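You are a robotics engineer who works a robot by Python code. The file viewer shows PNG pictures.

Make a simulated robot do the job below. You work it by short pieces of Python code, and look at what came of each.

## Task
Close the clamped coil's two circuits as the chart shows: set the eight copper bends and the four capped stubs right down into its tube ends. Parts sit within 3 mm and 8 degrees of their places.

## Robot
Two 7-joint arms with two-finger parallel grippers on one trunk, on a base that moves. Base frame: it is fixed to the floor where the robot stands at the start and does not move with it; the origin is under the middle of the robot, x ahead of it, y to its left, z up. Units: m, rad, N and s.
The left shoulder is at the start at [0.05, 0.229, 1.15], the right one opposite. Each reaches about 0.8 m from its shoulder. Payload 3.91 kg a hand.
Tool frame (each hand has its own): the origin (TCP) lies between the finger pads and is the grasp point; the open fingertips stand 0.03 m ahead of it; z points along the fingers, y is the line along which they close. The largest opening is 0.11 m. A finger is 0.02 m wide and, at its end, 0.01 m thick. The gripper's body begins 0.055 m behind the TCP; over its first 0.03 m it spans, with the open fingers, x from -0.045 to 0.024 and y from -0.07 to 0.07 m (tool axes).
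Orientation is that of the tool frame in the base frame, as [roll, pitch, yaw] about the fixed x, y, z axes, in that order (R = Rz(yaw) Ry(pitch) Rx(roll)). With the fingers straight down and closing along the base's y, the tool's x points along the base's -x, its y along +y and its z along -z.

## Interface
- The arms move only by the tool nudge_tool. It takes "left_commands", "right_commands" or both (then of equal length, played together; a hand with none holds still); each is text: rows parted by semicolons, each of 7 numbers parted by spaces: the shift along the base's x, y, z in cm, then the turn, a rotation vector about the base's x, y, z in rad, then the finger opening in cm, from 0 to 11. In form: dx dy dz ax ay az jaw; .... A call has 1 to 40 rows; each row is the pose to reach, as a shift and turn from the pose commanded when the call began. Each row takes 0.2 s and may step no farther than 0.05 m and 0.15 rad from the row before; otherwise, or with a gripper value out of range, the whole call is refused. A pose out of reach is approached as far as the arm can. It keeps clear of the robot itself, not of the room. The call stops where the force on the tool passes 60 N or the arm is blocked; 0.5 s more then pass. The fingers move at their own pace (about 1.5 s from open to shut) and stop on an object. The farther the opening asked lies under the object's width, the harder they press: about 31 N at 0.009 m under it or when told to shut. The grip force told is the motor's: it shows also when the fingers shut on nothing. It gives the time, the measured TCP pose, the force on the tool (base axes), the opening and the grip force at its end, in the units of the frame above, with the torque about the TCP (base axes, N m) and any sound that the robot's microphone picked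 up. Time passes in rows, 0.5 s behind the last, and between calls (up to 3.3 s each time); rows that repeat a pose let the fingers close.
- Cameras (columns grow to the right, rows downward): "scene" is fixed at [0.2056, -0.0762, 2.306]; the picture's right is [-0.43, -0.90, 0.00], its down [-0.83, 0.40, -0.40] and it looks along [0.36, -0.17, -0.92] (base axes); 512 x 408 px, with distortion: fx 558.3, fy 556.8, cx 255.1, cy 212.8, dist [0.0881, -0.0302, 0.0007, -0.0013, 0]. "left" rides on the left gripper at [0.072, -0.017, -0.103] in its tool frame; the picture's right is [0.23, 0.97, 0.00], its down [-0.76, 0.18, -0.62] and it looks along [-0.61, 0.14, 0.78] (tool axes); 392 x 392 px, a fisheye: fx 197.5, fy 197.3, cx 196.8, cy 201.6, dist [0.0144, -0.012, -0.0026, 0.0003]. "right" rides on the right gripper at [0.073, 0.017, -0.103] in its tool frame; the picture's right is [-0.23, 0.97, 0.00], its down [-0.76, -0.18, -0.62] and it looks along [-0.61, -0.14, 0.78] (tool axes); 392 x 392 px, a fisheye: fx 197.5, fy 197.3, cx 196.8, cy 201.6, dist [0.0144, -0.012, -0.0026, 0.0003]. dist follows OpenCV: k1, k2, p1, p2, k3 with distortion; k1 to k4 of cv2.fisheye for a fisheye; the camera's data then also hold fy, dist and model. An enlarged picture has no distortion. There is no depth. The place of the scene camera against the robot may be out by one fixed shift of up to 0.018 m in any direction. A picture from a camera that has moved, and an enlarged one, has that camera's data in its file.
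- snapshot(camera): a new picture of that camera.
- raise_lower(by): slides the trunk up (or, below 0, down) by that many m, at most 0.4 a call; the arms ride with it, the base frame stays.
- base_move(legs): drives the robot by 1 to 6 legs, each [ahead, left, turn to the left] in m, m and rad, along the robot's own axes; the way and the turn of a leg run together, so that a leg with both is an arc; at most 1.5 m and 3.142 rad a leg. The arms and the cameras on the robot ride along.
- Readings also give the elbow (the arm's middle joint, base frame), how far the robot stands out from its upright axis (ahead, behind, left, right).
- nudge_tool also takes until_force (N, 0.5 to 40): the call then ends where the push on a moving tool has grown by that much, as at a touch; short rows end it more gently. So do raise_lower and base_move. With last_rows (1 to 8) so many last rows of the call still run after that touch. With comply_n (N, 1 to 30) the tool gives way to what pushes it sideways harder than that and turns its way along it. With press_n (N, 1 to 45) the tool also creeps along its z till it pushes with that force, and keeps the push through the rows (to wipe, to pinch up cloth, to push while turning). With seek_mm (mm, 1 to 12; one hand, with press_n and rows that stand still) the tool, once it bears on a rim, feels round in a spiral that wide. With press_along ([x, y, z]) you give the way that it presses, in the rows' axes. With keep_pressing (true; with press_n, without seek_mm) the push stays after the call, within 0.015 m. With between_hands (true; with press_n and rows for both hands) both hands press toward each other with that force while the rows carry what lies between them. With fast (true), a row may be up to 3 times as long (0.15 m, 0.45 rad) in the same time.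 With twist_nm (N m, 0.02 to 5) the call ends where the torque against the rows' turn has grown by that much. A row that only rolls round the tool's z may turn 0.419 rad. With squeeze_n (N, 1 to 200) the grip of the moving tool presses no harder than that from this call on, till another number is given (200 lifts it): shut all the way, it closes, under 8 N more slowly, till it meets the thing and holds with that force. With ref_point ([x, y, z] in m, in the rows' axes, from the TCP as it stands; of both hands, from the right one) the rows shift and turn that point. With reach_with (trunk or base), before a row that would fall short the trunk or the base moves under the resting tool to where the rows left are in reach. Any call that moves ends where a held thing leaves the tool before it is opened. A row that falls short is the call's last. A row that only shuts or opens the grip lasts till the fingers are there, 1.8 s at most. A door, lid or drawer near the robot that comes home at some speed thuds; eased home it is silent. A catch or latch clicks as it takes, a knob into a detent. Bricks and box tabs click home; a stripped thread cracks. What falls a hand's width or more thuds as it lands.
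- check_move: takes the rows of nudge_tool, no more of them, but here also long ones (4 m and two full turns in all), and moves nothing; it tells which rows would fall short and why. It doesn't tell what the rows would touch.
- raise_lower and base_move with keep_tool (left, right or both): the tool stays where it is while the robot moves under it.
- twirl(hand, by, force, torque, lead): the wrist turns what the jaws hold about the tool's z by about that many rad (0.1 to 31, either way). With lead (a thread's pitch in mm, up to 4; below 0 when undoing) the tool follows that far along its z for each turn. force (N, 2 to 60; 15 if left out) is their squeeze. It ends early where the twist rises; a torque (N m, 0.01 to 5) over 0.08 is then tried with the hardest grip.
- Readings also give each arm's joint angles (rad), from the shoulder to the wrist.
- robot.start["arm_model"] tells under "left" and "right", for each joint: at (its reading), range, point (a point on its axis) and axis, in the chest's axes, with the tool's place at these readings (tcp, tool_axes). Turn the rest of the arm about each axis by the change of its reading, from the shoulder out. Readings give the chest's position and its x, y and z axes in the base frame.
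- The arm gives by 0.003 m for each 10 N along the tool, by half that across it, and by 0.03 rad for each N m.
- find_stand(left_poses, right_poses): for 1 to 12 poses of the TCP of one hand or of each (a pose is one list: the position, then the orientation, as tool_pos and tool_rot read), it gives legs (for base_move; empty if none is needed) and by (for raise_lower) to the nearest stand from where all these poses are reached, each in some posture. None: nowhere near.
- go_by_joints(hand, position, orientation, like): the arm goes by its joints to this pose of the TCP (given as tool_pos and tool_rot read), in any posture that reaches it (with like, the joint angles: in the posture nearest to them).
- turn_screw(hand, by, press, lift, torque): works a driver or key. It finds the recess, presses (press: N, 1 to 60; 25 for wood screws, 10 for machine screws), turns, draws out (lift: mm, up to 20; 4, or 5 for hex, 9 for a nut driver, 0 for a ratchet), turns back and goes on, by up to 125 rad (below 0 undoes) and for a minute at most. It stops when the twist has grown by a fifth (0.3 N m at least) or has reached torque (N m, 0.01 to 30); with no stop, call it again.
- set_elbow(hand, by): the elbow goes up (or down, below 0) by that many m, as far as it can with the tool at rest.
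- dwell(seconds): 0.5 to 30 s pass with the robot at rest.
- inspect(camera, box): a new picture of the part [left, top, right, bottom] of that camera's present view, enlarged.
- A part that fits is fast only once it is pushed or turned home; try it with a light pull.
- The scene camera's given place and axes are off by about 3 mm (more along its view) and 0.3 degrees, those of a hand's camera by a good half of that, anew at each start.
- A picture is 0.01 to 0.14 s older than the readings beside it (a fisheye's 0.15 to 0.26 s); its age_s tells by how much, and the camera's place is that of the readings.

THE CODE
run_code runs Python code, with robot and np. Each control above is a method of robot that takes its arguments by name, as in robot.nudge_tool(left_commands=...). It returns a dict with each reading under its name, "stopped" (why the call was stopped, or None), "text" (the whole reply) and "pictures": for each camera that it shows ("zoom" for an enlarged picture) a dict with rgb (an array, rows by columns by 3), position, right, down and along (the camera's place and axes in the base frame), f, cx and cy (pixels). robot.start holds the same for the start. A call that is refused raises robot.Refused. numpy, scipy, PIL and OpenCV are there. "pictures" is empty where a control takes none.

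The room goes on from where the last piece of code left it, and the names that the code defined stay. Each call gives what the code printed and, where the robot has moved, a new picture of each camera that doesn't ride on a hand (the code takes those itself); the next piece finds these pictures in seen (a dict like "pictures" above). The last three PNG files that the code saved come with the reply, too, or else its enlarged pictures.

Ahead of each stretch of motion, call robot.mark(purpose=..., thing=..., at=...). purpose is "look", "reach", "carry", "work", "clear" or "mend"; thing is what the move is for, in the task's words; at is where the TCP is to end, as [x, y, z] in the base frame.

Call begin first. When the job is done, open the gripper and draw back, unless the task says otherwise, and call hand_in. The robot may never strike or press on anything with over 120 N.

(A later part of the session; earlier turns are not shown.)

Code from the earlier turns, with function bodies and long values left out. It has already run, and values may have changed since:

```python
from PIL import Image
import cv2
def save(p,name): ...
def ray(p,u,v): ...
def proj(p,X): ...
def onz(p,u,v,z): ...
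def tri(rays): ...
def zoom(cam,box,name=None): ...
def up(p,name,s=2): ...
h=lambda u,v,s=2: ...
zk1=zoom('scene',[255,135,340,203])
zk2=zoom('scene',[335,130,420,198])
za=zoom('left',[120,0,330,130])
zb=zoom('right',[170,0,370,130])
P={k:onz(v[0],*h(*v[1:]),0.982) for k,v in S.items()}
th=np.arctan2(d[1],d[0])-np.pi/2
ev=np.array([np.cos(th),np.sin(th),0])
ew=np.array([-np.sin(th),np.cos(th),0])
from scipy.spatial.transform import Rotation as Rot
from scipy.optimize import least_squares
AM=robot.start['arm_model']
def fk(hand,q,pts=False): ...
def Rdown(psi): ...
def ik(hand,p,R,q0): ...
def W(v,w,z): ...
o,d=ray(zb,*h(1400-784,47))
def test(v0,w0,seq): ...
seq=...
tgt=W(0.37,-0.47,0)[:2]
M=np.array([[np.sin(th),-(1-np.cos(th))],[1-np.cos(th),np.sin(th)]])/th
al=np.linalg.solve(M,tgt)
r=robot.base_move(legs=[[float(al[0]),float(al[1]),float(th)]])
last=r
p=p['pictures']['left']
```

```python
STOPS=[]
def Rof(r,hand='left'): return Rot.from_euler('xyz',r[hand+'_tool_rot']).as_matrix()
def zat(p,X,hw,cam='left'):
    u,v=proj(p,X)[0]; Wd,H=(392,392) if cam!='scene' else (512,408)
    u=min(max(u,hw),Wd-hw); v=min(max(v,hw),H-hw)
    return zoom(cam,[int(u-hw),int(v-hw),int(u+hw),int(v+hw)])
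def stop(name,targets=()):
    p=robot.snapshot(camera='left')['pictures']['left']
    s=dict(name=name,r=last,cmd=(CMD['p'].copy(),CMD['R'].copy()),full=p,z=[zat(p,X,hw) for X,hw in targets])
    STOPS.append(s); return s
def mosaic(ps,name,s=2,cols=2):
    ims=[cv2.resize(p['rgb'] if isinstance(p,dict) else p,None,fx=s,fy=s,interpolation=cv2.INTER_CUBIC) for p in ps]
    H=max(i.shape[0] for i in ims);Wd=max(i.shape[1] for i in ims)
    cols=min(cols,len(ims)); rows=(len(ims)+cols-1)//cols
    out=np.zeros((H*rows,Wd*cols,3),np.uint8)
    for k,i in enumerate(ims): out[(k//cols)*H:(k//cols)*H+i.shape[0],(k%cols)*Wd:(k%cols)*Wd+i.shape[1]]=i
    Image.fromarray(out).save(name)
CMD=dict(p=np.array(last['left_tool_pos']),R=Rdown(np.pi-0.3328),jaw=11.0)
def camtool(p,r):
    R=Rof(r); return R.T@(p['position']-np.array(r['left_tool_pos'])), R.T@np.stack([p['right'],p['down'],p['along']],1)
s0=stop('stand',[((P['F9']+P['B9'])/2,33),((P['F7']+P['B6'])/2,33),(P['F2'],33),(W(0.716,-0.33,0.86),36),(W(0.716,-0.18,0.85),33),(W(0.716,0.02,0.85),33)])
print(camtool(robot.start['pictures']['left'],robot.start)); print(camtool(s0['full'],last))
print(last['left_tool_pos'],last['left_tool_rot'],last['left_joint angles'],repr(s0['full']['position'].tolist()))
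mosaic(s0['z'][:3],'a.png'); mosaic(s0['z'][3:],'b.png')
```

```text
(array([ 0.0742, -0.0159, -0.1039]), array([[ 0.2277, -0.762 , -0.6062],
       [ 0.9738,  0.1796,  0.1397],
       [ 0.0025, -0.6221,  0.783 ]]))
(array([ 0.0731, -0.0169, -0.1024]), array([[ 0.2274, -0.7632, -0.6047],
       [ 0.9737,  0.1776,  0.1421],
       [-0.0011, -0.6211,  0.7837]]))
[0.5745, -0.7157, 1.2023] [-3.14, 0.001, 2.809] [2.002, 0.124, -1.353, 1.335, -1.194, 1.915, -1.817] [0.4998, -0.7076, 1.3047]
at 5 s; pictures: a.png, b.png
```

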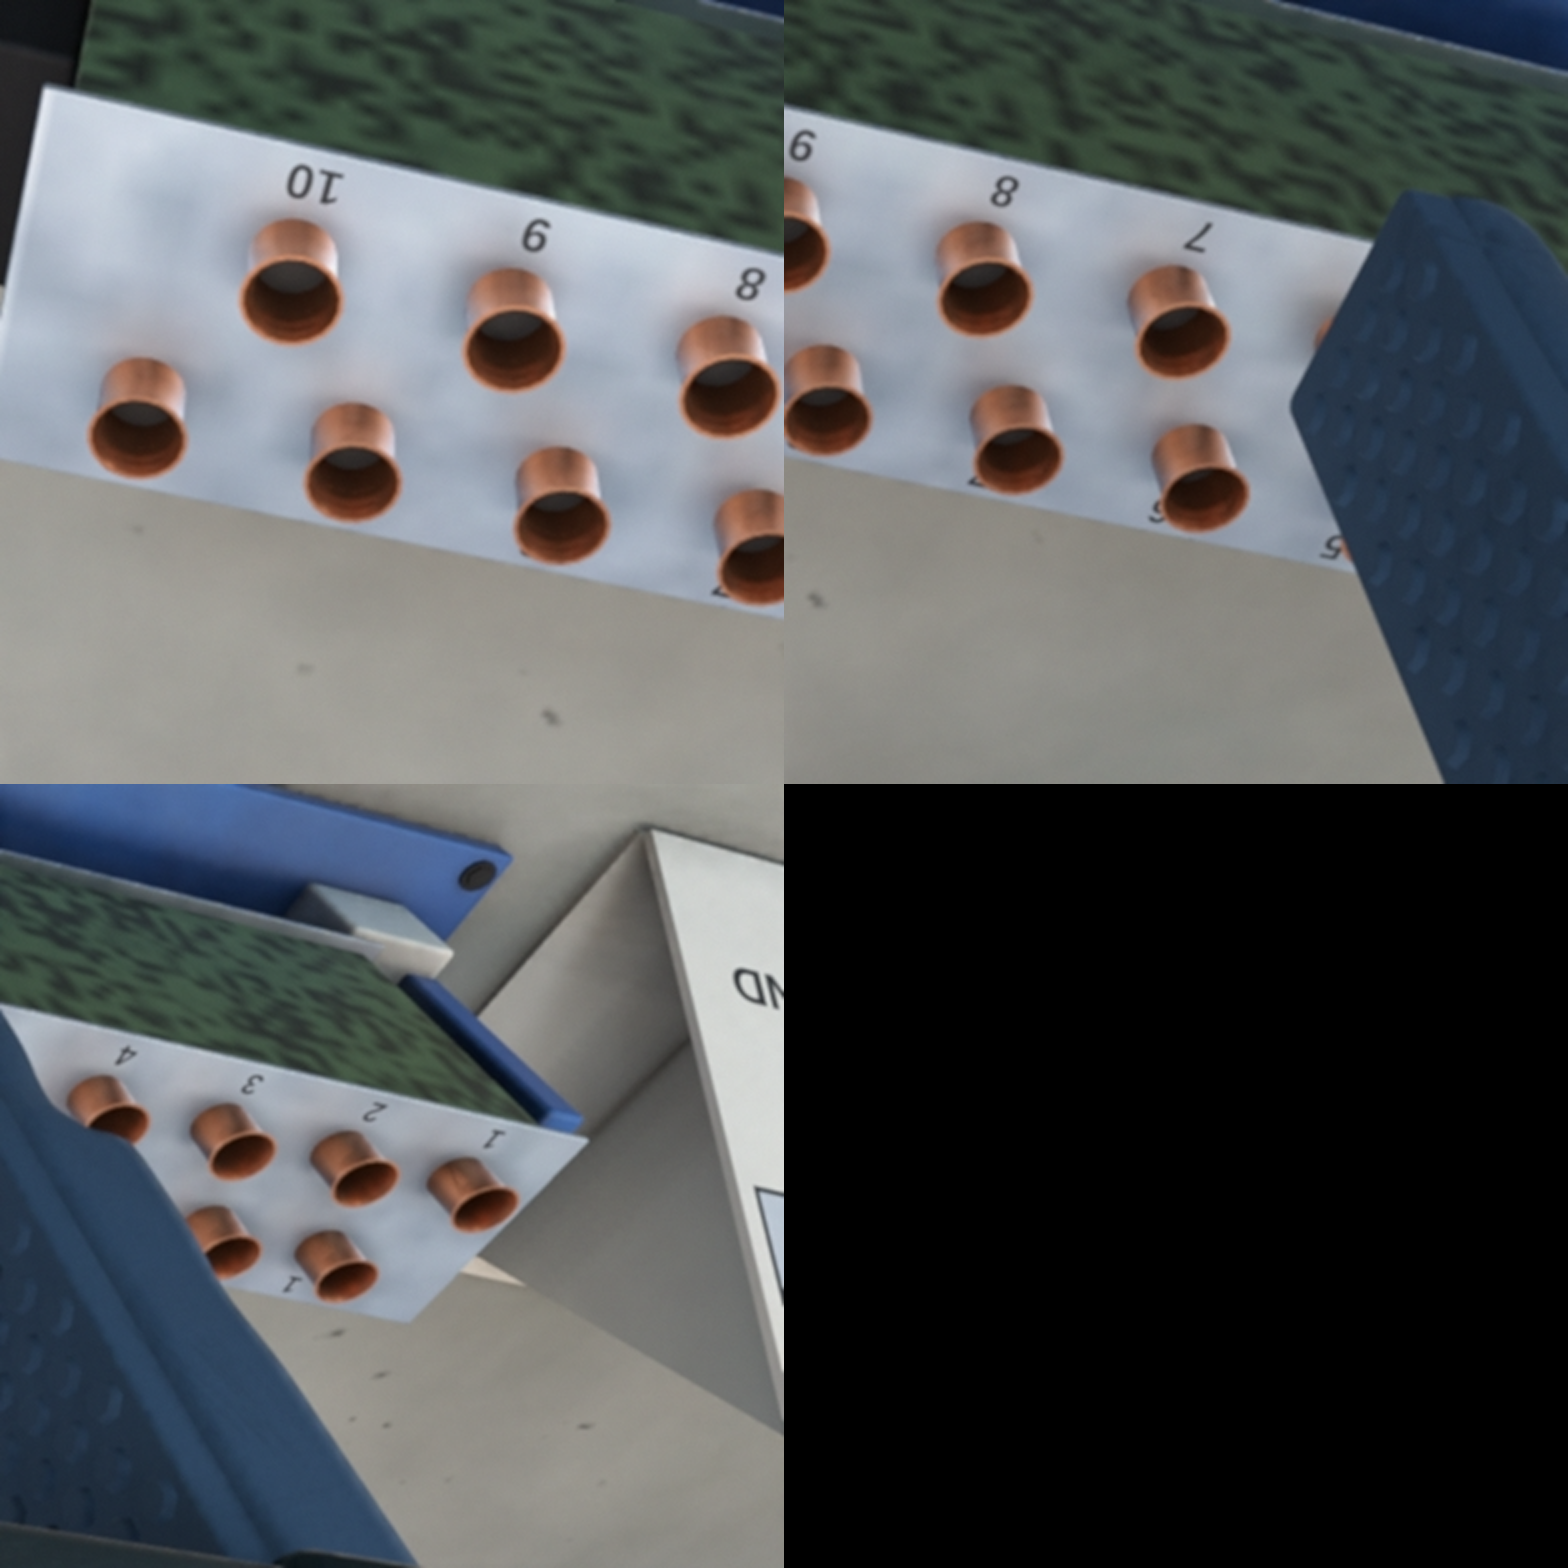

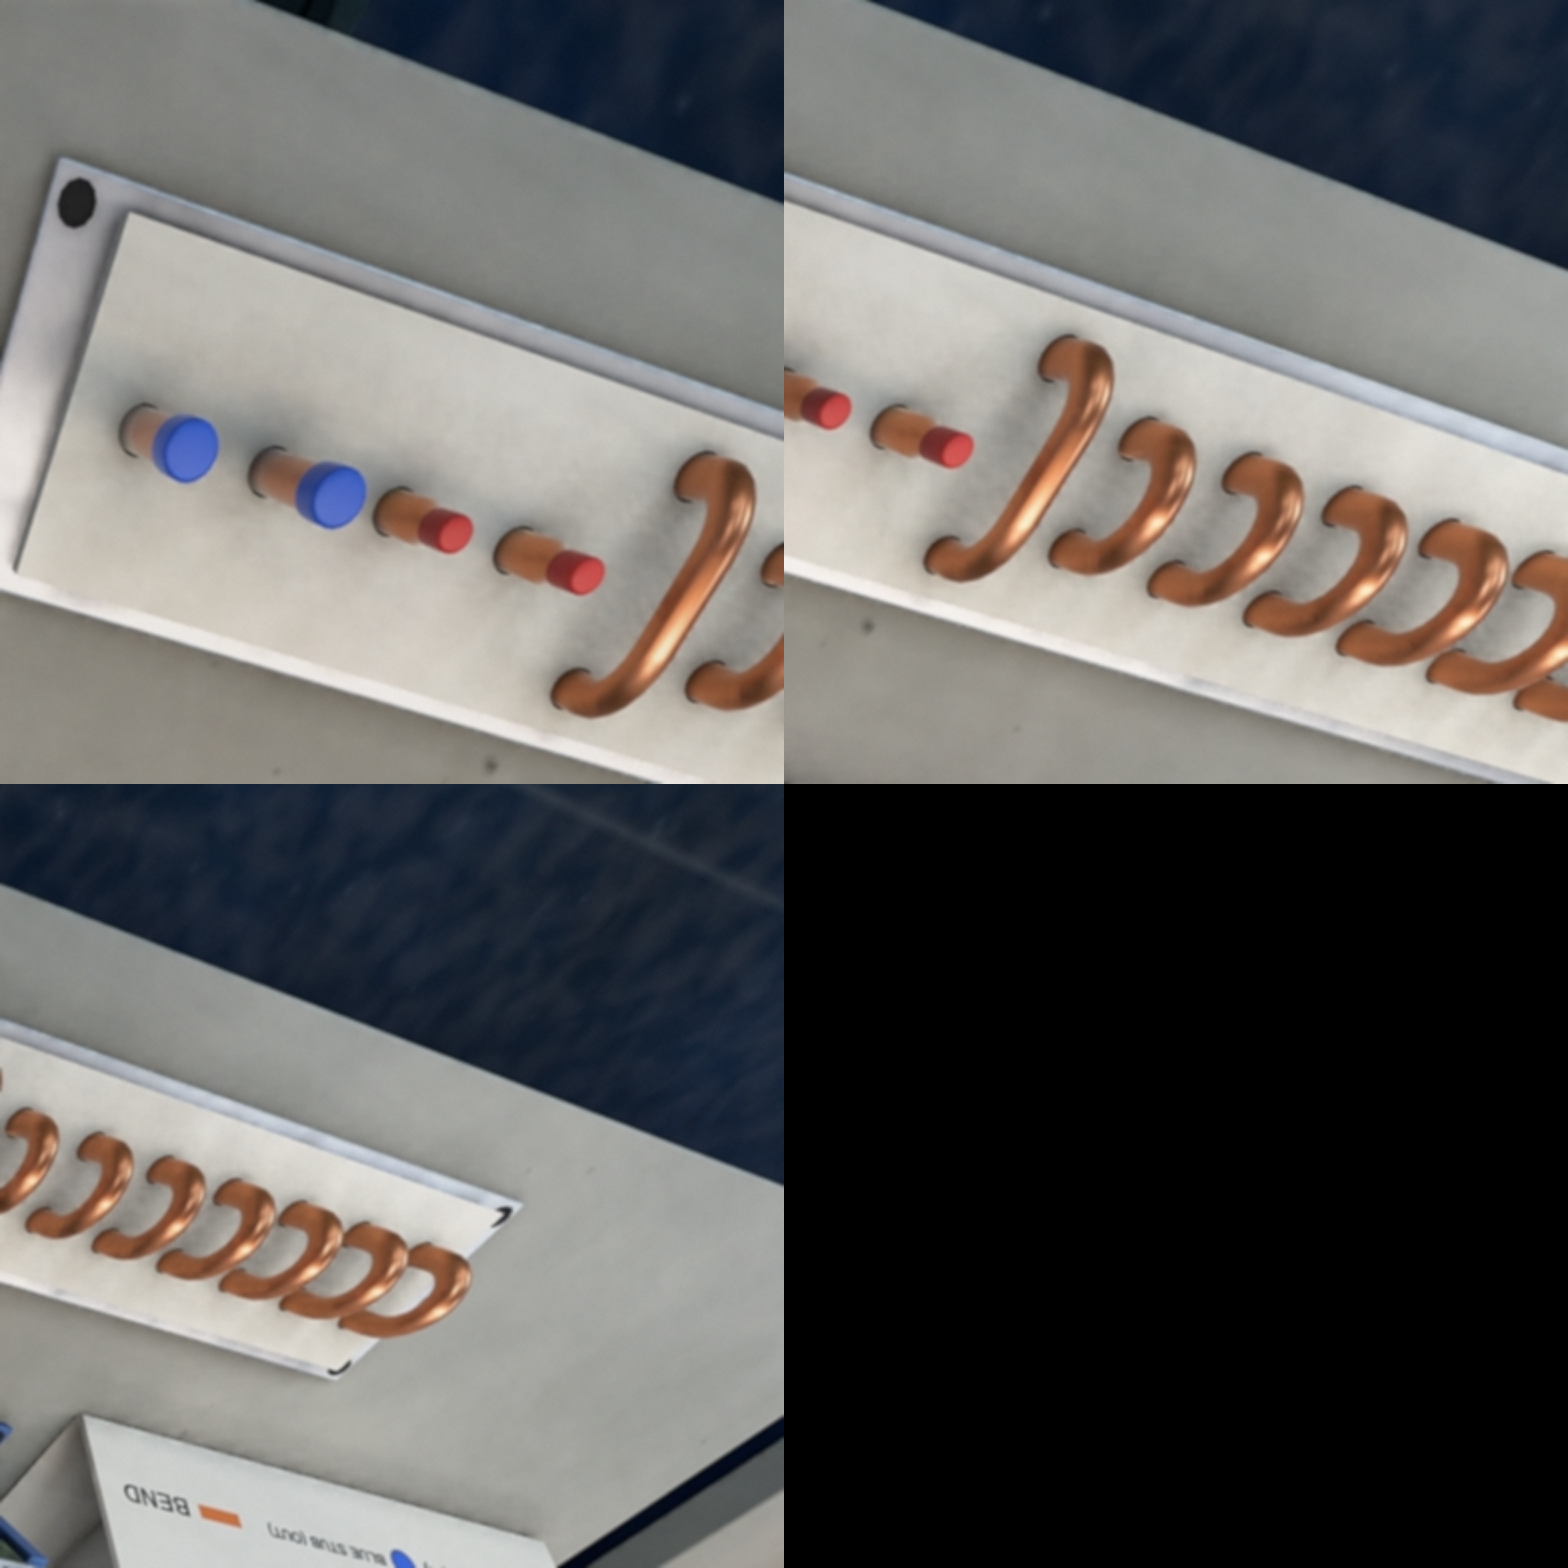

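```python
from scipy.ndimage import map_coordinates, gaussian_filter
from scipy.interpolate import CubicSpline, PchipInterpolator
def rays_c(p,uv):
    uv=np.asarray(uv,float); d=np.c_[(uv[:,0]-p['cx'])/p['f'],(uv[:,1]-p['cy'])/p['f'],np.ones(len(uv))]
    return d/np.linalg.norm(d,axis=1)[:,None]
def camR(p):
    M=np.stack([p['right'],p['down'],p['along']],1); U,_,Vt=np.linalg.svd(M); return U@Vt
ANG=np.linspace(0,2*np.pi,48,endpoint=False); CIR=np.c_[np.cos(ANG),np.sin(ANG),0*ANG]
def samp(im,uv): return map_coordinates(im,[uv[...,1],uv[...,0]],order=1,mode='constant',cval=np.nan)
def rim(p,C,search=0.005,rho=0.0077):
    im=gaussian_filter(p['rgb'][...,0].astype(float),0.7); rgb=p['rgb'].astype(float)
    cop=gaussian_filter(rgb[...,0]-rgb[...,2],0.7)
    uv=proj(p,C+CIR*0.009); H,Wd=im.shape
    if (C-p['position'])@p['along']<0.02 or np.mean((uv[:,0]>1)&(uv[:,0]<Wd-2)&(uv[:,1]>1)&(uv[:,1]<H-2))<0.99: return None
    g=np.arange(-search,search+1e-6,0.0004); D=np.array([[a,b,0] for a in g for b in g])
    def S_(img,r): return samp(img,proj(p,(C+D[:,None]+CIR[None]*r).reshape(-1,3)).reshape(len(D),-1,2))
    sc_=np.nan_to_num(np.minimum(S_(im,rho)-S_(im,rho-0.0014),80)+0.5*(S_(cop,rho)-S_(cop,rho+0.0016)),nan=0).mean(1)
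    C1=C+D[np.argmax(sc_)]
    for it in range(2):
        rr=np.arange(rho-0.0016,rho+0.0006,0.00005)
        X=C1+CIR[:,None]*rr[None,:,None]; prof=samp(im,proj(p,X.reshape(-1,3)).reshape(48,-1,2))
        gr=np.nan_to_num(np.gradient(prof,axis=1)); gr=gaussian_filter(gr,(0,2)); k=gr.argmax(1)
        ok=(k>1)&(k<len(rr)-2)&(gr.max(1)>1.0)&(np.nan_to_num(samp(cop,proj(p,C1+CIR*rho)))>35)
        if ok.sum()<24: return None
        E=X[np.arange(48),k][ok]
        s=least_squares(lambda x:np.linalg.norm(E[:,:2]-x[:2],axis=1)-x[2],[C1[0],C1[1],rho-0.0004],loss='soft_l1',f_scale=0.0001,x_scale=0.001)
        C1=np.array([s.x[0],s.x[1],C[2]])
    good=np.abs(s.fun)<0.0003
    if good.sum()<36: return None
    return dict(C=C1,r=s.x[2],n=good.sum(),uv=proj(p,C1)[0],rms=np.std(s.fun[good]),score=sc_.max())
for z in [zk1,zk2]+s0['z'][:3]:
    for k in P:
        m=rim(z,P[k],0.007)
        if m: print(k,'%.4f %.4f r %.4f n %d rms %.5f sc %.0f'%(m['C']@ev,m['C']@ew,m['r'],m['n'],m['rms'],m['score']))
    print()
```

```text
F1 0.9016 -0.1139 r 0.0076 n 48 rms 0.00007 sc 94
F2 0.9016 -0.1519 r 0.0076 n 48 rms 0.00009 sc 91
F3 0.9016 -0.1900 r 0.0077 n 47 rms 0.00010 sc 91
F4 0.9016 -0.2280 r 0.0077 n 48 rms 0.00008 sc 89
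F5 0.9017 -0.2661 r 0.0076 n 47 rms 0.00009 sc 89
B1 0.9346 -0.1329 r 0.0077 n 48 rms 0.00011 sc 90
B2 0.9346 -0.1710 r 0.0076 n 48 rms 0.00010 sc 87
B3 0.9346 -0.2090 r 0.0076 n 44 rms 0.00008 sc 88
B4 0.9347 -0.2470 r 0.0076 n 47 rms 0.00009 sc 85
B5 0.9347 -0.2851 r 0.0076 n 45 rms 0.00009 sc 86

F6 0.9016 -0.3042 r 0.0077 n 47 rms 0.00008 sc 87
F7 0.9016 -0.3422 r 0.0076 n 48 rms 0.00009 sc 89
F8 0.9016 -0.3802 r 0.0077 n 46 rms 0.00010 sc 88
F9 0.9016 -0.4183 r 0.0077 n 46 rms 0.00010 sc 85
F10 0.9017 -0.4564 r 0.0077 n 46 rms 0.00008 sc 86
B6 0.9346 -0.3232 r 0.0077 n 45 rms 0.00010 sc 86
B7 0.9347 -0.3612 r 0.0076 n 45 rms 0.00010 sc 85
B8 0.9347 -0.3993 r 0.0076 n 45 rms 0.00009 sc 84
B9 0.9347 -0.4373 r 0.0077 n 46 rms 0.00010 sc 83
B10 0.9347 -0.4753 r 0.0076 n 43 rms 0.00010 sc 84

F8 0.9038 -0.3737 r 0.0077 n 48 rms 0.00007 sc 83
F9 0.9038 -0.4119 r 0.0077 n 48 rms 0.00006 sc 93
F10 0.9038 -0.4502 r 0.0077 n 48 rms 0.00008 sc 94
B8 0.9369 -0.3928 r 0.0077 n 45 rms 0.00009 sc 82
B9 0.9369 -0.4311 r 0.0077 n 46 rms 0.00009 sc 83
B10 0.9369 -0.4693 r 0.0077 n 45 rms 0.00010 sc 86

F7 0.9038 -0.3356 r 0.0076 n 48 rms 0.00008 sc 83
F8 0.9038 -0.3738 r 0.0077 n 48 rms 0.00007 sc 84
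B6 0.9368 -0.3164 r 0.0076 n 46 rms 0.00011 sc 76
B7 0.9368 -0.3547 r 0.0076 n 47 rms 0.00010 sc 76

F1 0.9039 -0.1062 r 0.0075 n 36 rms 0.00013 sc 63
F2 0.9039 -0.1444 r 0.0075 n 39 rms 0.00014 sc 66
F3 0.9038 -0.1827 r 0.0075 n 37 rms 0.00015 sc 68
at 5 s; pictures: none, as the robot has not moved
```

```python
def vw(X): X=np.asarray(X); return np.array([X@ev,X@ew,X[2]])
def psi_of(R): return np.degrees((np.arctan2(R[1,0],R[0,0])-th+np.pi)%(2*np.pi)-np.pi)
def rowtxt(rows): return ';'.join(' '.join('%.4f'%x for x in r) for r in rows)
def plan(pts,rv=np.zeros(3),jaw=None,step=0.04,rstep=0.14,rot_span=(0,1),jaw_span=(0,1),ease=True):
    """smooth path (Bezier through control points, base frame) from the commanded pose"""
    from scipy.special import comb
    C=np.array([CMD['p']]+list(pts)); n=len(C)-1; t=np.linspace(0,1,801)
    X=sum(comb(n,i)*(t**i*(1-t)**(n-i))[:,None]*C[i] for i in range(n+1))
    sl=np.r_[0,np.cumsum(np.linalg.norm(np.diff(X,axis=0),axis=1))]; fr=sl/sl[-1] if sl[-1]>1e-6 else t
    a=np.clip((fr-rot_span[0])/(rot_span[1]-rot_span[0]),0,1); j=np.clip((fr-jaw_span[0])/(jaw_span[1]-jaw_span[0]),0,1)
    jaw=CMD['jaw'] if jaw is None else jaw
    cost=np.r_[0,np.cumsum(np.maximum(np.diff(sl)/step,np.diff(a)*np.linalg.norm(rv)/rstep)+1e-9)]
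    N=max(1,int(np.ceil(cost[-1]+(1 if ease else 0)-1e-3))); wgt=np.ones(N)
    if ease and N>2: wgt[0]=wgt[-1]=0.5
    c=np.cumsum(wgt)/wgt.sum()*cost[-1]
    return [np.r_[[(np.interp(ci,cost,X[:,k])-CMD['p'][k])*100 for k in range(3)],np.interp(ci,cost,a)*np.asarray(rv),CMD['jaw']+(jaw-CMD['jaw'])*np.interp(ci,cost,j)] for ci in c]
LOG=[]
def run(rows,**kw):
    global last
    r=robot.nudge_tool(left_commands=rowtxt(rows),**kw); last=r
    e=rows[-1]; CMD['p']=CMD['p']+np.array(e[:3])/100; CMD['R']=Rot.from_rotvec(e[3:6]).as_matrix()@CMD['R']; CMD['jaw']=float(e[6])
    LOG.append((rows,kw,r))
    print('t %.1f'%r['clock'],'stop:',r['stopped'],'| tcp',vw(r['left_tool_pos']),'cmd',vw(CMD['p']),'psi %.2f/%.2f'%(psi_of(Rof(r)),psi_of(CMD['R'])),'zax',vw(Rof(r)[:,2])[:2],'F',vw(r['left_ft_force']).round(1),'T',vw(r['left_torque']).round(2),'jaw',r['left_gripper_width'],r['left_gripper_force'])
    return r
def turn_to(psi): return np.array([0,0,np.radians(psi-psi_of(CMD['R']))])
print(vw(CMD['p']),psi_of(CMD['R']))
robot.mark(purpose='reach',thing='the long copper bend',at=[float(x) for x in W(0.717,-0.203,0.89)])
rows=plan([W(0.76,-0.335,1.115)],turn_to(-90),jaw=6.5)
print(len(rows),robot.check_move(left_commands=rowtxt(rows))['text'])
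r=run(rows); print(r['text']); print(r['pictures'].keys())
s1=stop('mid',[(W(0.92,-0.43,0.983),33),(W(0.92,-0.33,0.983),33),(W(0.92,-0.2,0.983),33),(W(0.717,-0.36,0.87),36),(W(0.717,-0.24,0.85),40),(W(0.717,-0.1,0.85),33)])
up(s1['full'],'l.png'); mosaic(s1['z'],'a.png',s=1.4,cols=3)
print(camtool(s1['full'],last))
```

```text
[ 0.786  -0.4738  1.2023] -178.90520146109245
13 every row is in reach
t 8.4 stop: None | tcp [ 0.7603 -0.3353  1.1146] cmd [ 0.76  -0.335  1.115] psi -89.90/-90.00 zax [-0.0006 -0.    ] F [ 0.1  0.3 -1.1] T [ 0.01 -0.01  0.  ] jaw 0.0638 0.1
clock: 8.4
left_tool_pos: [0.5981, -0.5768, 1.1146]
left_tool_rot: [3.141, 0.0, -1.921]
left_ft_force: [0.2, 0.2, -1.1]
left_torque: [0.01, -0.01, 0.0]
left_gripper_width: 0.0638
left_gripper_force: 0.1
left_joint angles: [2.189, 0.62, -1.808, 1.883, -1.058, 1.555, -0.391]
left_elbow: [0.5703, -0.2764, 1.2995]
right_tool_pos: [0.3046, -1.0285, 1.2229]
right_tool_rot: [3.14, 0.0, 2.809]
right_ft_force: [0.5, 0.4, 0.7]
right_torque: [0.01, 0.02, 0.0]
right_gripper_width: 0.11
right_gripper_force: 0.1
right_joint angles: [0.457, 2.173, 0.059, 1.93, 2.309, -1.85, 0.342]
right_elbow: [0.0215, -1.0177, 1.3183]
left joints allow a turn about the tool's z of: [2.793, -3.84]
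trunk travel left (down, up): [-0.37, 0.133]
robot x, y, heading: [0.1856, -0.5604, -0.332]
stands out: [0.45, 0.295, 0.457, 0.555]
chest position: [0.1883, -0.5613, 1.1495]
chest axes: [[0.9449, -0.3273, -0.0001], [0.3273, 0.9449, -0.0001], [0.0001, 0.0, 1.0]]
dict_keys([])
(array([ 0.0727, -0.0164, -0.1031]), array([[ 0.2253, -0.7621, -0.607 ],
       [ 0.9742,  0.1766,  0.1397],
       [ 0.0008, -0.6229,  0.7824]]))
at 8 s; pictures: scene, l.png, a.png
```

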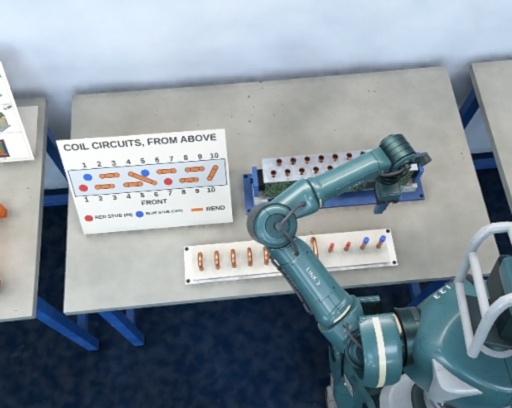

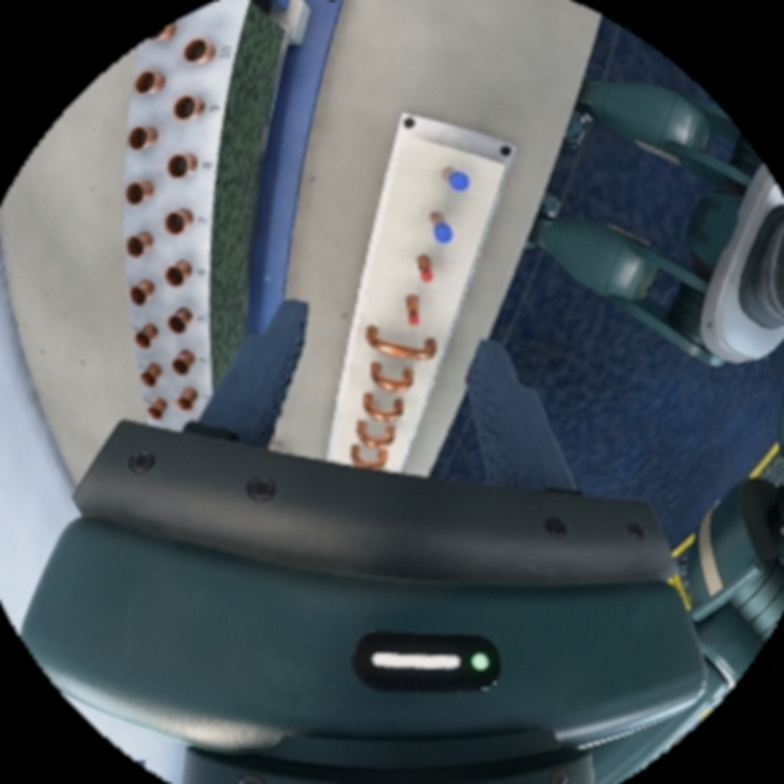

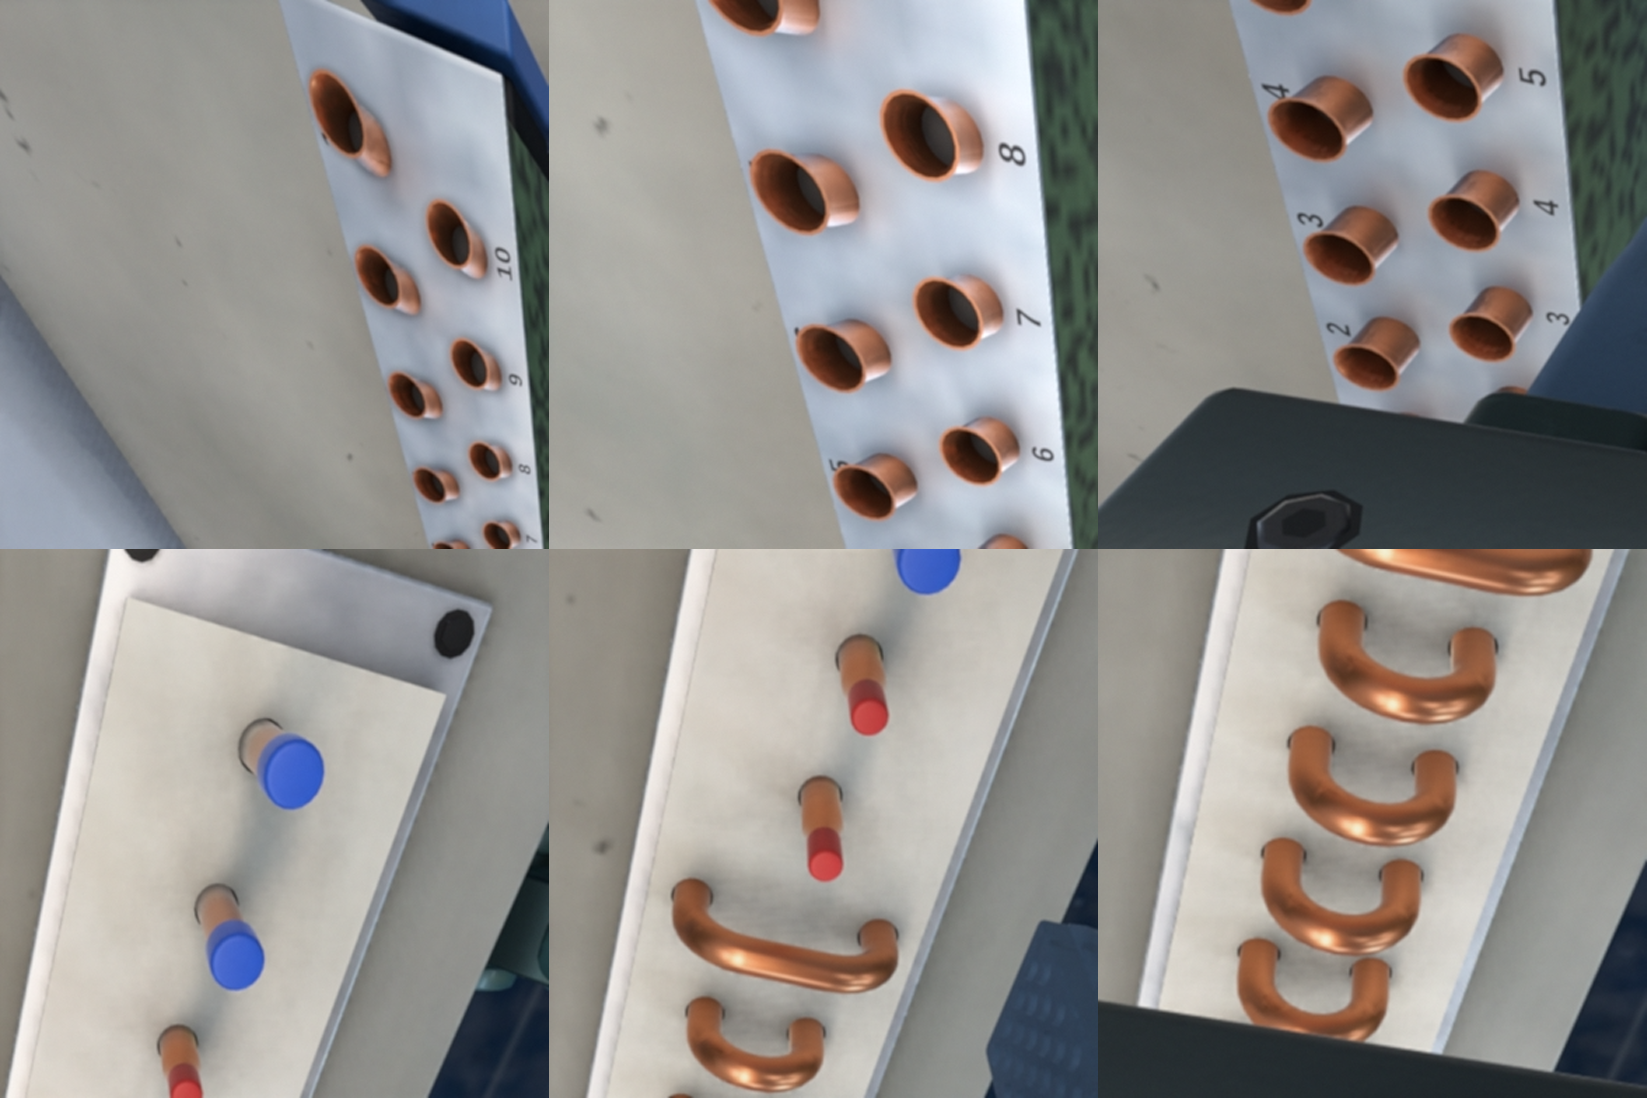

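```python
rows=plan([W(0.7175,-0.2035,1.03),W(0.7175,-0.2035,0.935)],turn_to(0),jaw=2.8,rot_span=(0,0.8),jaw_span=(0,0.7))
print(len(rows),robot.check_move(left_commands=rowtxt(rows))['text'])
r=run(rows)
s2=stop('pre8',[(W(0.7175,-0.2035,0.86),45),(W(0.7175,-0.27,0.87),45),(W(0.7175,-0.36,0.88),45),(W(0.7175,-0.135,0.86),45),(W(0.7175,-0.03,0.86),45),(W(0.7175,0.07,0.86),33)])
up(s2['full'],'l.png'); mosaic(s2['z'],'a.png',s=1.4,cols=3)
print(camtool(s2['full'],last))
```

```text
14 every row is in reach
t 11.7 stop: None | tcp [ 0.7195 -0.2029  0.9352] cmd [ 0.7175 -0.2035  0.935 ] psi -0.18/0.00 zax [-0.003  -0.0016] F [-1.1  0.   0.3] T [-0.03 -0.   -0.02] jaw 0.0274 0.0
(array([ 0.0712, -0.0165, -0.1013]), array([[ 0.2262, -0.7626, -0.606 ],
       [ 0.974 ,  0.1775,  0.1402],
       [ 0.0007, -0.622 ,  0.7829]]))
at 12 s; pictures: scene, l.png, a.png
```

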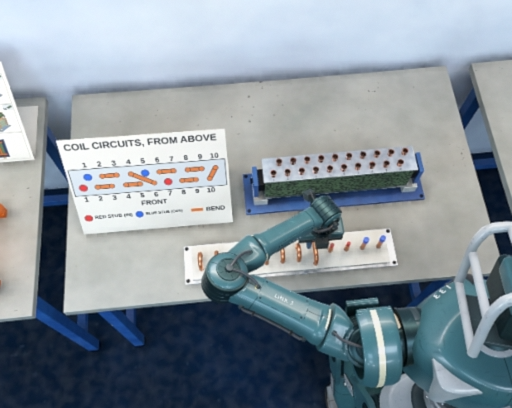

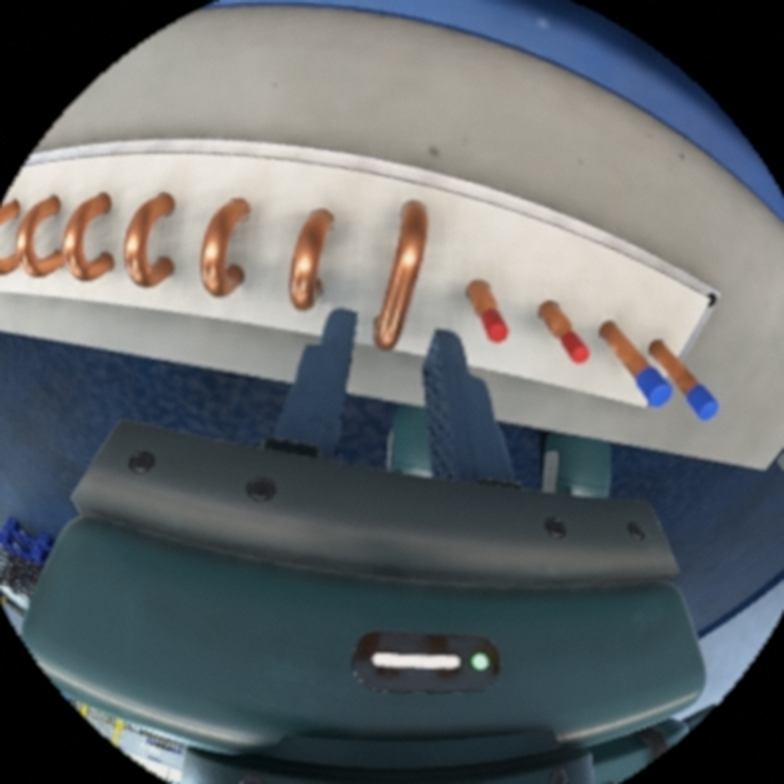

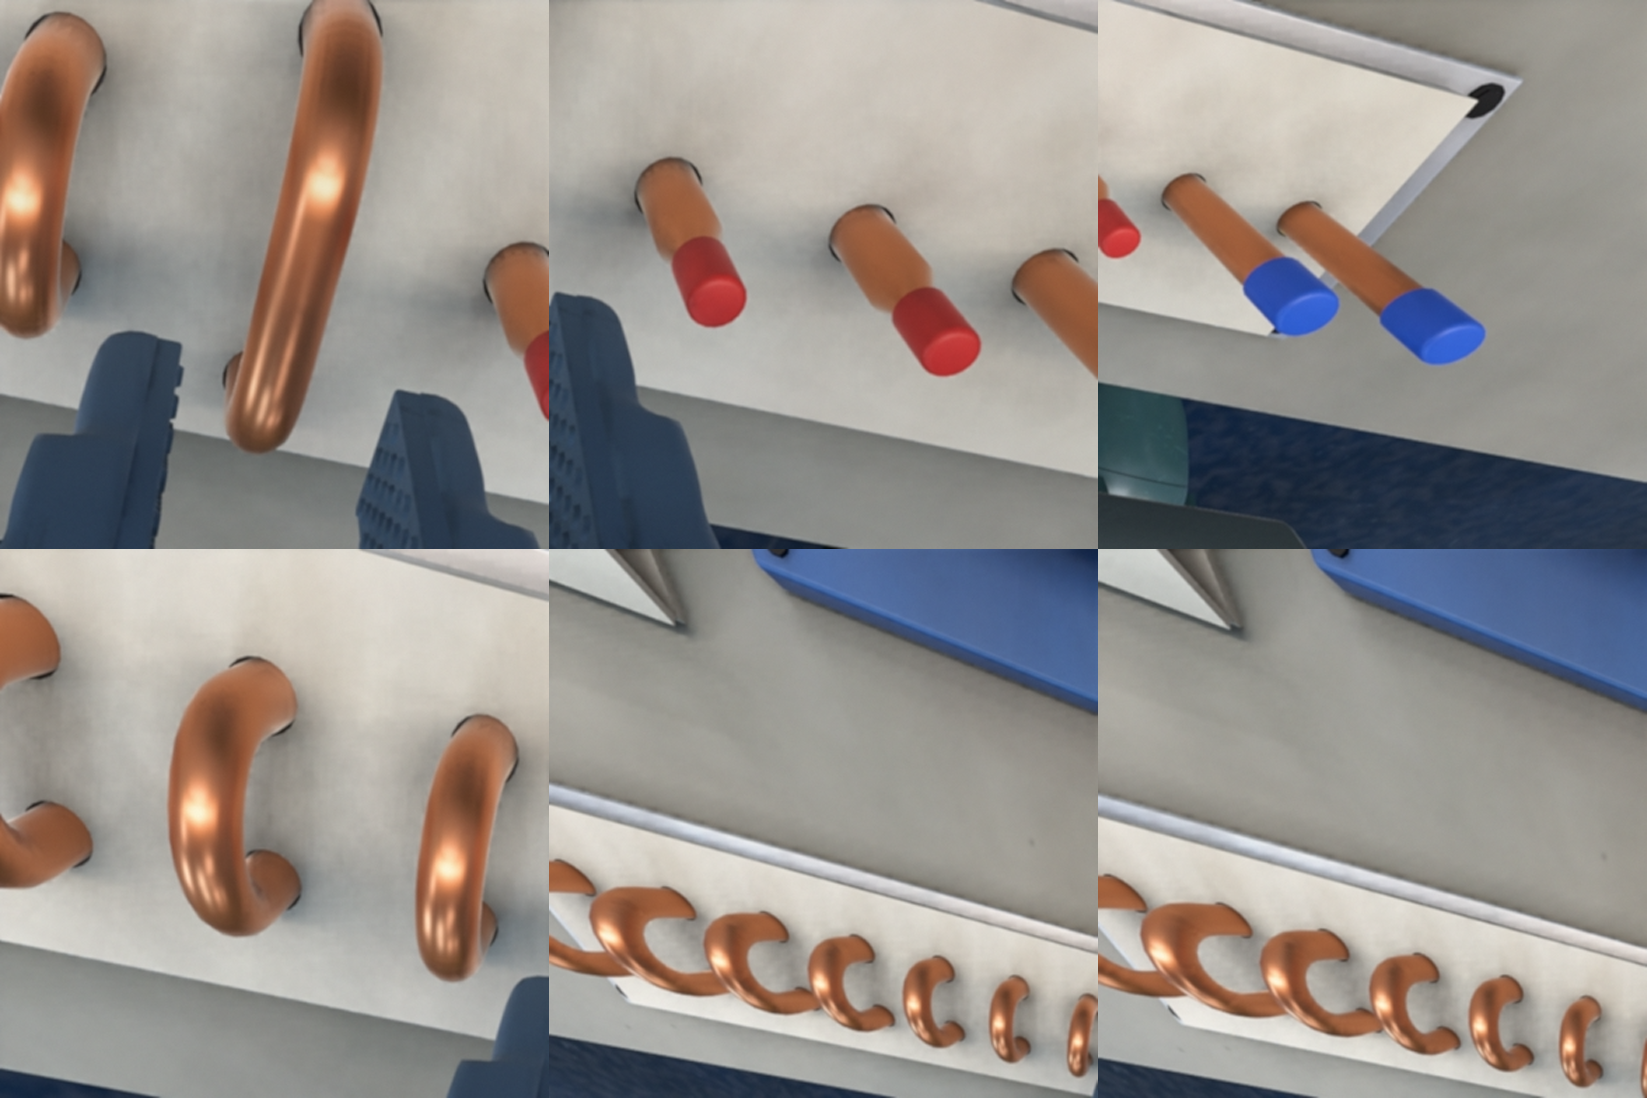

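```python
EW=np.stack([ev,ew,[0,0,1.]],1)   # table frame -> base
def curve(Sp,Rc,Lg,ds=0.001):
    a=np.linspace(0,np.pi/2,int(Rc*np.pi/2/ds)+1); zs=np.linspace(-Lg,-Rc,max(2,int((Lg-Rc)/ds)+1))[:-1]
    half=np.r_[np.c_[np.full(len(zs),Sp/2),0*zs,zs],np.c_[Sp/2-Rc+Rc*np.cos(a),0*a,-Rc+Rc*np.sin(a)]]
    n=int((Sp/2-Rc)/ds)
    if n>0:
        xs=np.linspace(Sp/2-Rc,0,n+1)[1:]; half=np.r_[half,np.c_[xs,0*xs,0*xs]]
    return np.r_[half,(half*[-1,1,1])[::-1][1:]]
def copim(p):
    if 'cop' not in p:
        a=gaussian_filter(p['rgb'].astype(float),(0.6,0.6,0)); p['cop']=(a[...,0]-a[...,2])/(a[...,0]+a[...,2]+20); p['rb']=a[...,0]-a[...,2]
    return p['cop']
def pcam(p,o,R): q=dict(p); q.update(position=o,right=R[:,0],down=R[:,1],along=R[:,2]); return q
def raydist(o,D,Cv):
    A=Cv[:-1]-o; T=np.diff(Cv,axis=0)
    Ap=A[None]-(D@A.T)[...,None]*D[:,None]; Tp=T[None]-(D@T.T)[...,None]*D[:,None]
    t=np.clip(-(Ap*Tp).sum(2)/((Tp*Tp).sum(2)+1e-18),0,1)
    return np.linalg.norm(Ap+t[...,None]*Tp,axis=2).min(1)
def edges(p,Cv,r,srch=0.002,sign=1,thr=0.17):
    im=copim(p)*sign; rb=p['rb']*sign; o=p['position']; T=np.gradient(Cv,axis=0); T/=np.linalg.norm(T,axis=1)[:,None]
    D=Cv-o; D/=np.linalg.norm(D,axis=1)[:,None]; N=np.cross(T,D); nn=np.linalg.norm(N,axis=1); N/=nn[:,None]
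    if (D@p['along']).min()<0.1: return np.zeros((0,2))
    rr=np.arange(r-srch-0.001,r+srch+0.001,0.00005); out=[]
    for sg in (1,-1):
        X=Cv[:,None]+sg*N[:,None]*rr[None,:,None]; uv=proj(p,X.reshape(-1,3)).reshape(len(Cv),-1,2); pr_=samp(im,uv); pb=samp(rb,uv)
        Ds=Cv+sg*N*r-o; Ds/=np.linalg.norm(Ds,axis=1)[:,None]; vis=raydist(o,Ds,Cv)>r-0.0002
        for i in range(len(Cv)):
            a=pr_[i]
            if np.isnan(a).any() or not vis[i] or nn[i]<0.15: continue
            g=-np.gradient(gaussian_filter(a,2)); k=20+np.argmax(g[20:-20])
            if k==20 or k==len(a)-21: continue
            if a[k-18]<thr+0.05 or a[k+14]>thr-0.04 or a[k-18]-a[k+14]<0.13: continue
            b=pb[i]; mid=(b[k-10]+b[k+14])/2; j=k-10
            while j<k+14 and b[j+1]>mid: j+=1
            f=np.clip((b[j]-mid)/(b[j]-b[j+1]+1e-9),0,1)
            out.append(uv[i,j]*(1-f)+uv[i,j+1]*f)
    return np.array(out).reshape(-1,2)
def place(Cv,x):  # x: v,w,z, rotvec(table frame)
    return (Rot.from_rotvec(x[3:6]).apply(Cv)+x[:3])@EW.T
def draw(p,pts=(),s=2,col=(0,255,0),im=None):
    if im is None: im=cv2.resize(p['rgb'],None,fx=s,fy=s,interpolation=cv2.INTER_CUBIC)
    for u,v in pts:
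        if abs(u)<2000 and abs(v)<2000: cv2.circle(im,(int(round((u+.5)*s-.5)),int(round((v+.5)*s-.5))),1,col,-1)
    return im
s2['z'][0]=zat(s2['full'],W(0.7175,-0.2035,0.855),52)
s2['z'][5]=zat(s2['full'],W(0.7175,-0.05,0.86),33)
B={i:np.array([0.7175,-0.2035+0.045*(8-i),0.868,0,0,0]) for i in range(1,9)}
shape=dict(Ss=0.0381,Sl=0.066,Rl=0.016,r=0.0062)
def bc(i,Lg=0.024): return curve(shape['Sl'],shape['Rl'],Lg) if i==8 else curve(shape['Ss'],shape['Ss']/2,Lg)
for i in (8,7,6,5):
    for srch in (0.004,0.002,0.001):
        ob=[]
        for s in STOPS:
            for z in s['z']:
                e=edges(z,place(bc(i),B[i]),shape['r'],srch)
                if len(e)>10: ob.append((z,e))
        def f(x):
            Cv=place(curve(x[7],x[8] if i==8 else x[7]/2,0.03),x)
            return np.concatenate([raydist(z['position'],rays_c(z,e)@camR(z).T,Cv)-x[6] for z,e in ob])*1000
        so=least_squares(f,np.r_[B[i],shape['r'],shape['Sl'] if i==8 else shape['Ss'],shape['Rl']],loss='soft_l1',f_scale=0.3,x_scale=[.001]*3+[.02]*3+[.001]*3)
        B[i]=so.x[:6]
        if i==8: shape['Rl']=so.x[8]
    print(i,so.x,len(so.fun),so.fun.std())
    if i==8: mosaic([draw(z,e) for z,e in ob],'a.png',s=0.7,cols=3)
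```

```text
Traceback (most recent call last):
  File "code15", line 61, in <module>
    so=least_squares(f,np.r_[B[i],shape['r'],shape['Sl'] if i==8 else shape['Ss'],shape['Rl']],loss='soft_l1',f_scale=0.3,x_scale=[.001]*3+[.02]*3+[.001]*3)
  File "code15", line 59, in f
    Cv=place(curve(x[7],x[8] if i==8 else x[7]/2,0.03),x)
             ~~~~~^^^^^^^^^^^^^^^^^^^^^^^^^^^^^^^^^^^^
  File "code15", line 4, in curve
    a=np.linspace(0,np.pi/2,int(Rc*np.pi/2/ds)+1); zs=np.linspace(-Lg,-Rc,max(2,int((Lg-Rc)/ds)+1))[:-1]
ValueError: Number of samples, -35, must be non-negative.
at 12 s; pictures: 058_zoom.png, 059_zoom.png
```

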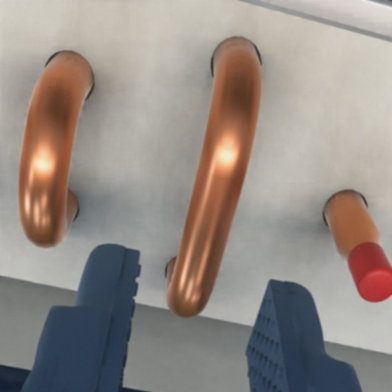

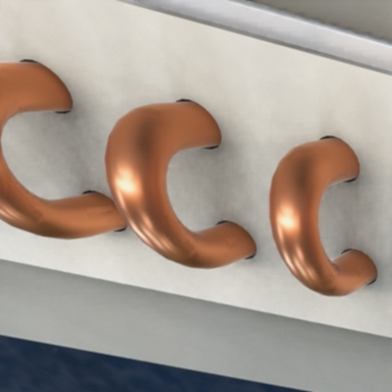

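```python
B={i:np.array([0.7175,-0.2035+0.045*(8-i),0.868,0,0,0]) for i in range(1,9)}
shape=dict(Ss=0.0381,Sl=0.066,Rl=0.016,r=0.0062)
ims=[]
for z in [s0['z'][3],s0['z'][4],s1['z'][4],s1['z'][5],s2['z'][0],s2['z'][3]]:
    im=None
    for i in (8,7,6):
        Cv=place(bc(i),B[i]); im=draw(z,proj(z,Cv),im=im,col=(0,0,255)); draw(z,edges(z,Cv,shape['r'],0.004),im=im)
    ims.append(im)
mosaic(ims,'a.png',s=0.7,cols=3)
print(copim(s2['z'][0])[200,180:250].round(2))
```

```text
[0.01 0.01 0.01 0.01 0.01 0.01 0.02 0.02 0.04 0.08 0.15 0.25 0.32 0.37 0.39 0.39 0.39 0.38 0.36 0.35 0.33 0.32 0.31 0.3  0.3  0.31 0.32 0.34 0.35
 0.36 0.37 0.37 0.37 0.38 0.37 0.37 0.37 0.36 0.36 0.35 0.35 0.36 0.36 0.36 0.36 0.36 0.36 0.36 0.36 0.36 0.36 0.37 0.38 0.38 0.39 0.38 0.33 0.24
 0.14 0.08 0.04 0.03 0.02 0.02 0.02 0.02 0.02 0.02 0.02 0.02]
at 12 s; pictures: a.png
```

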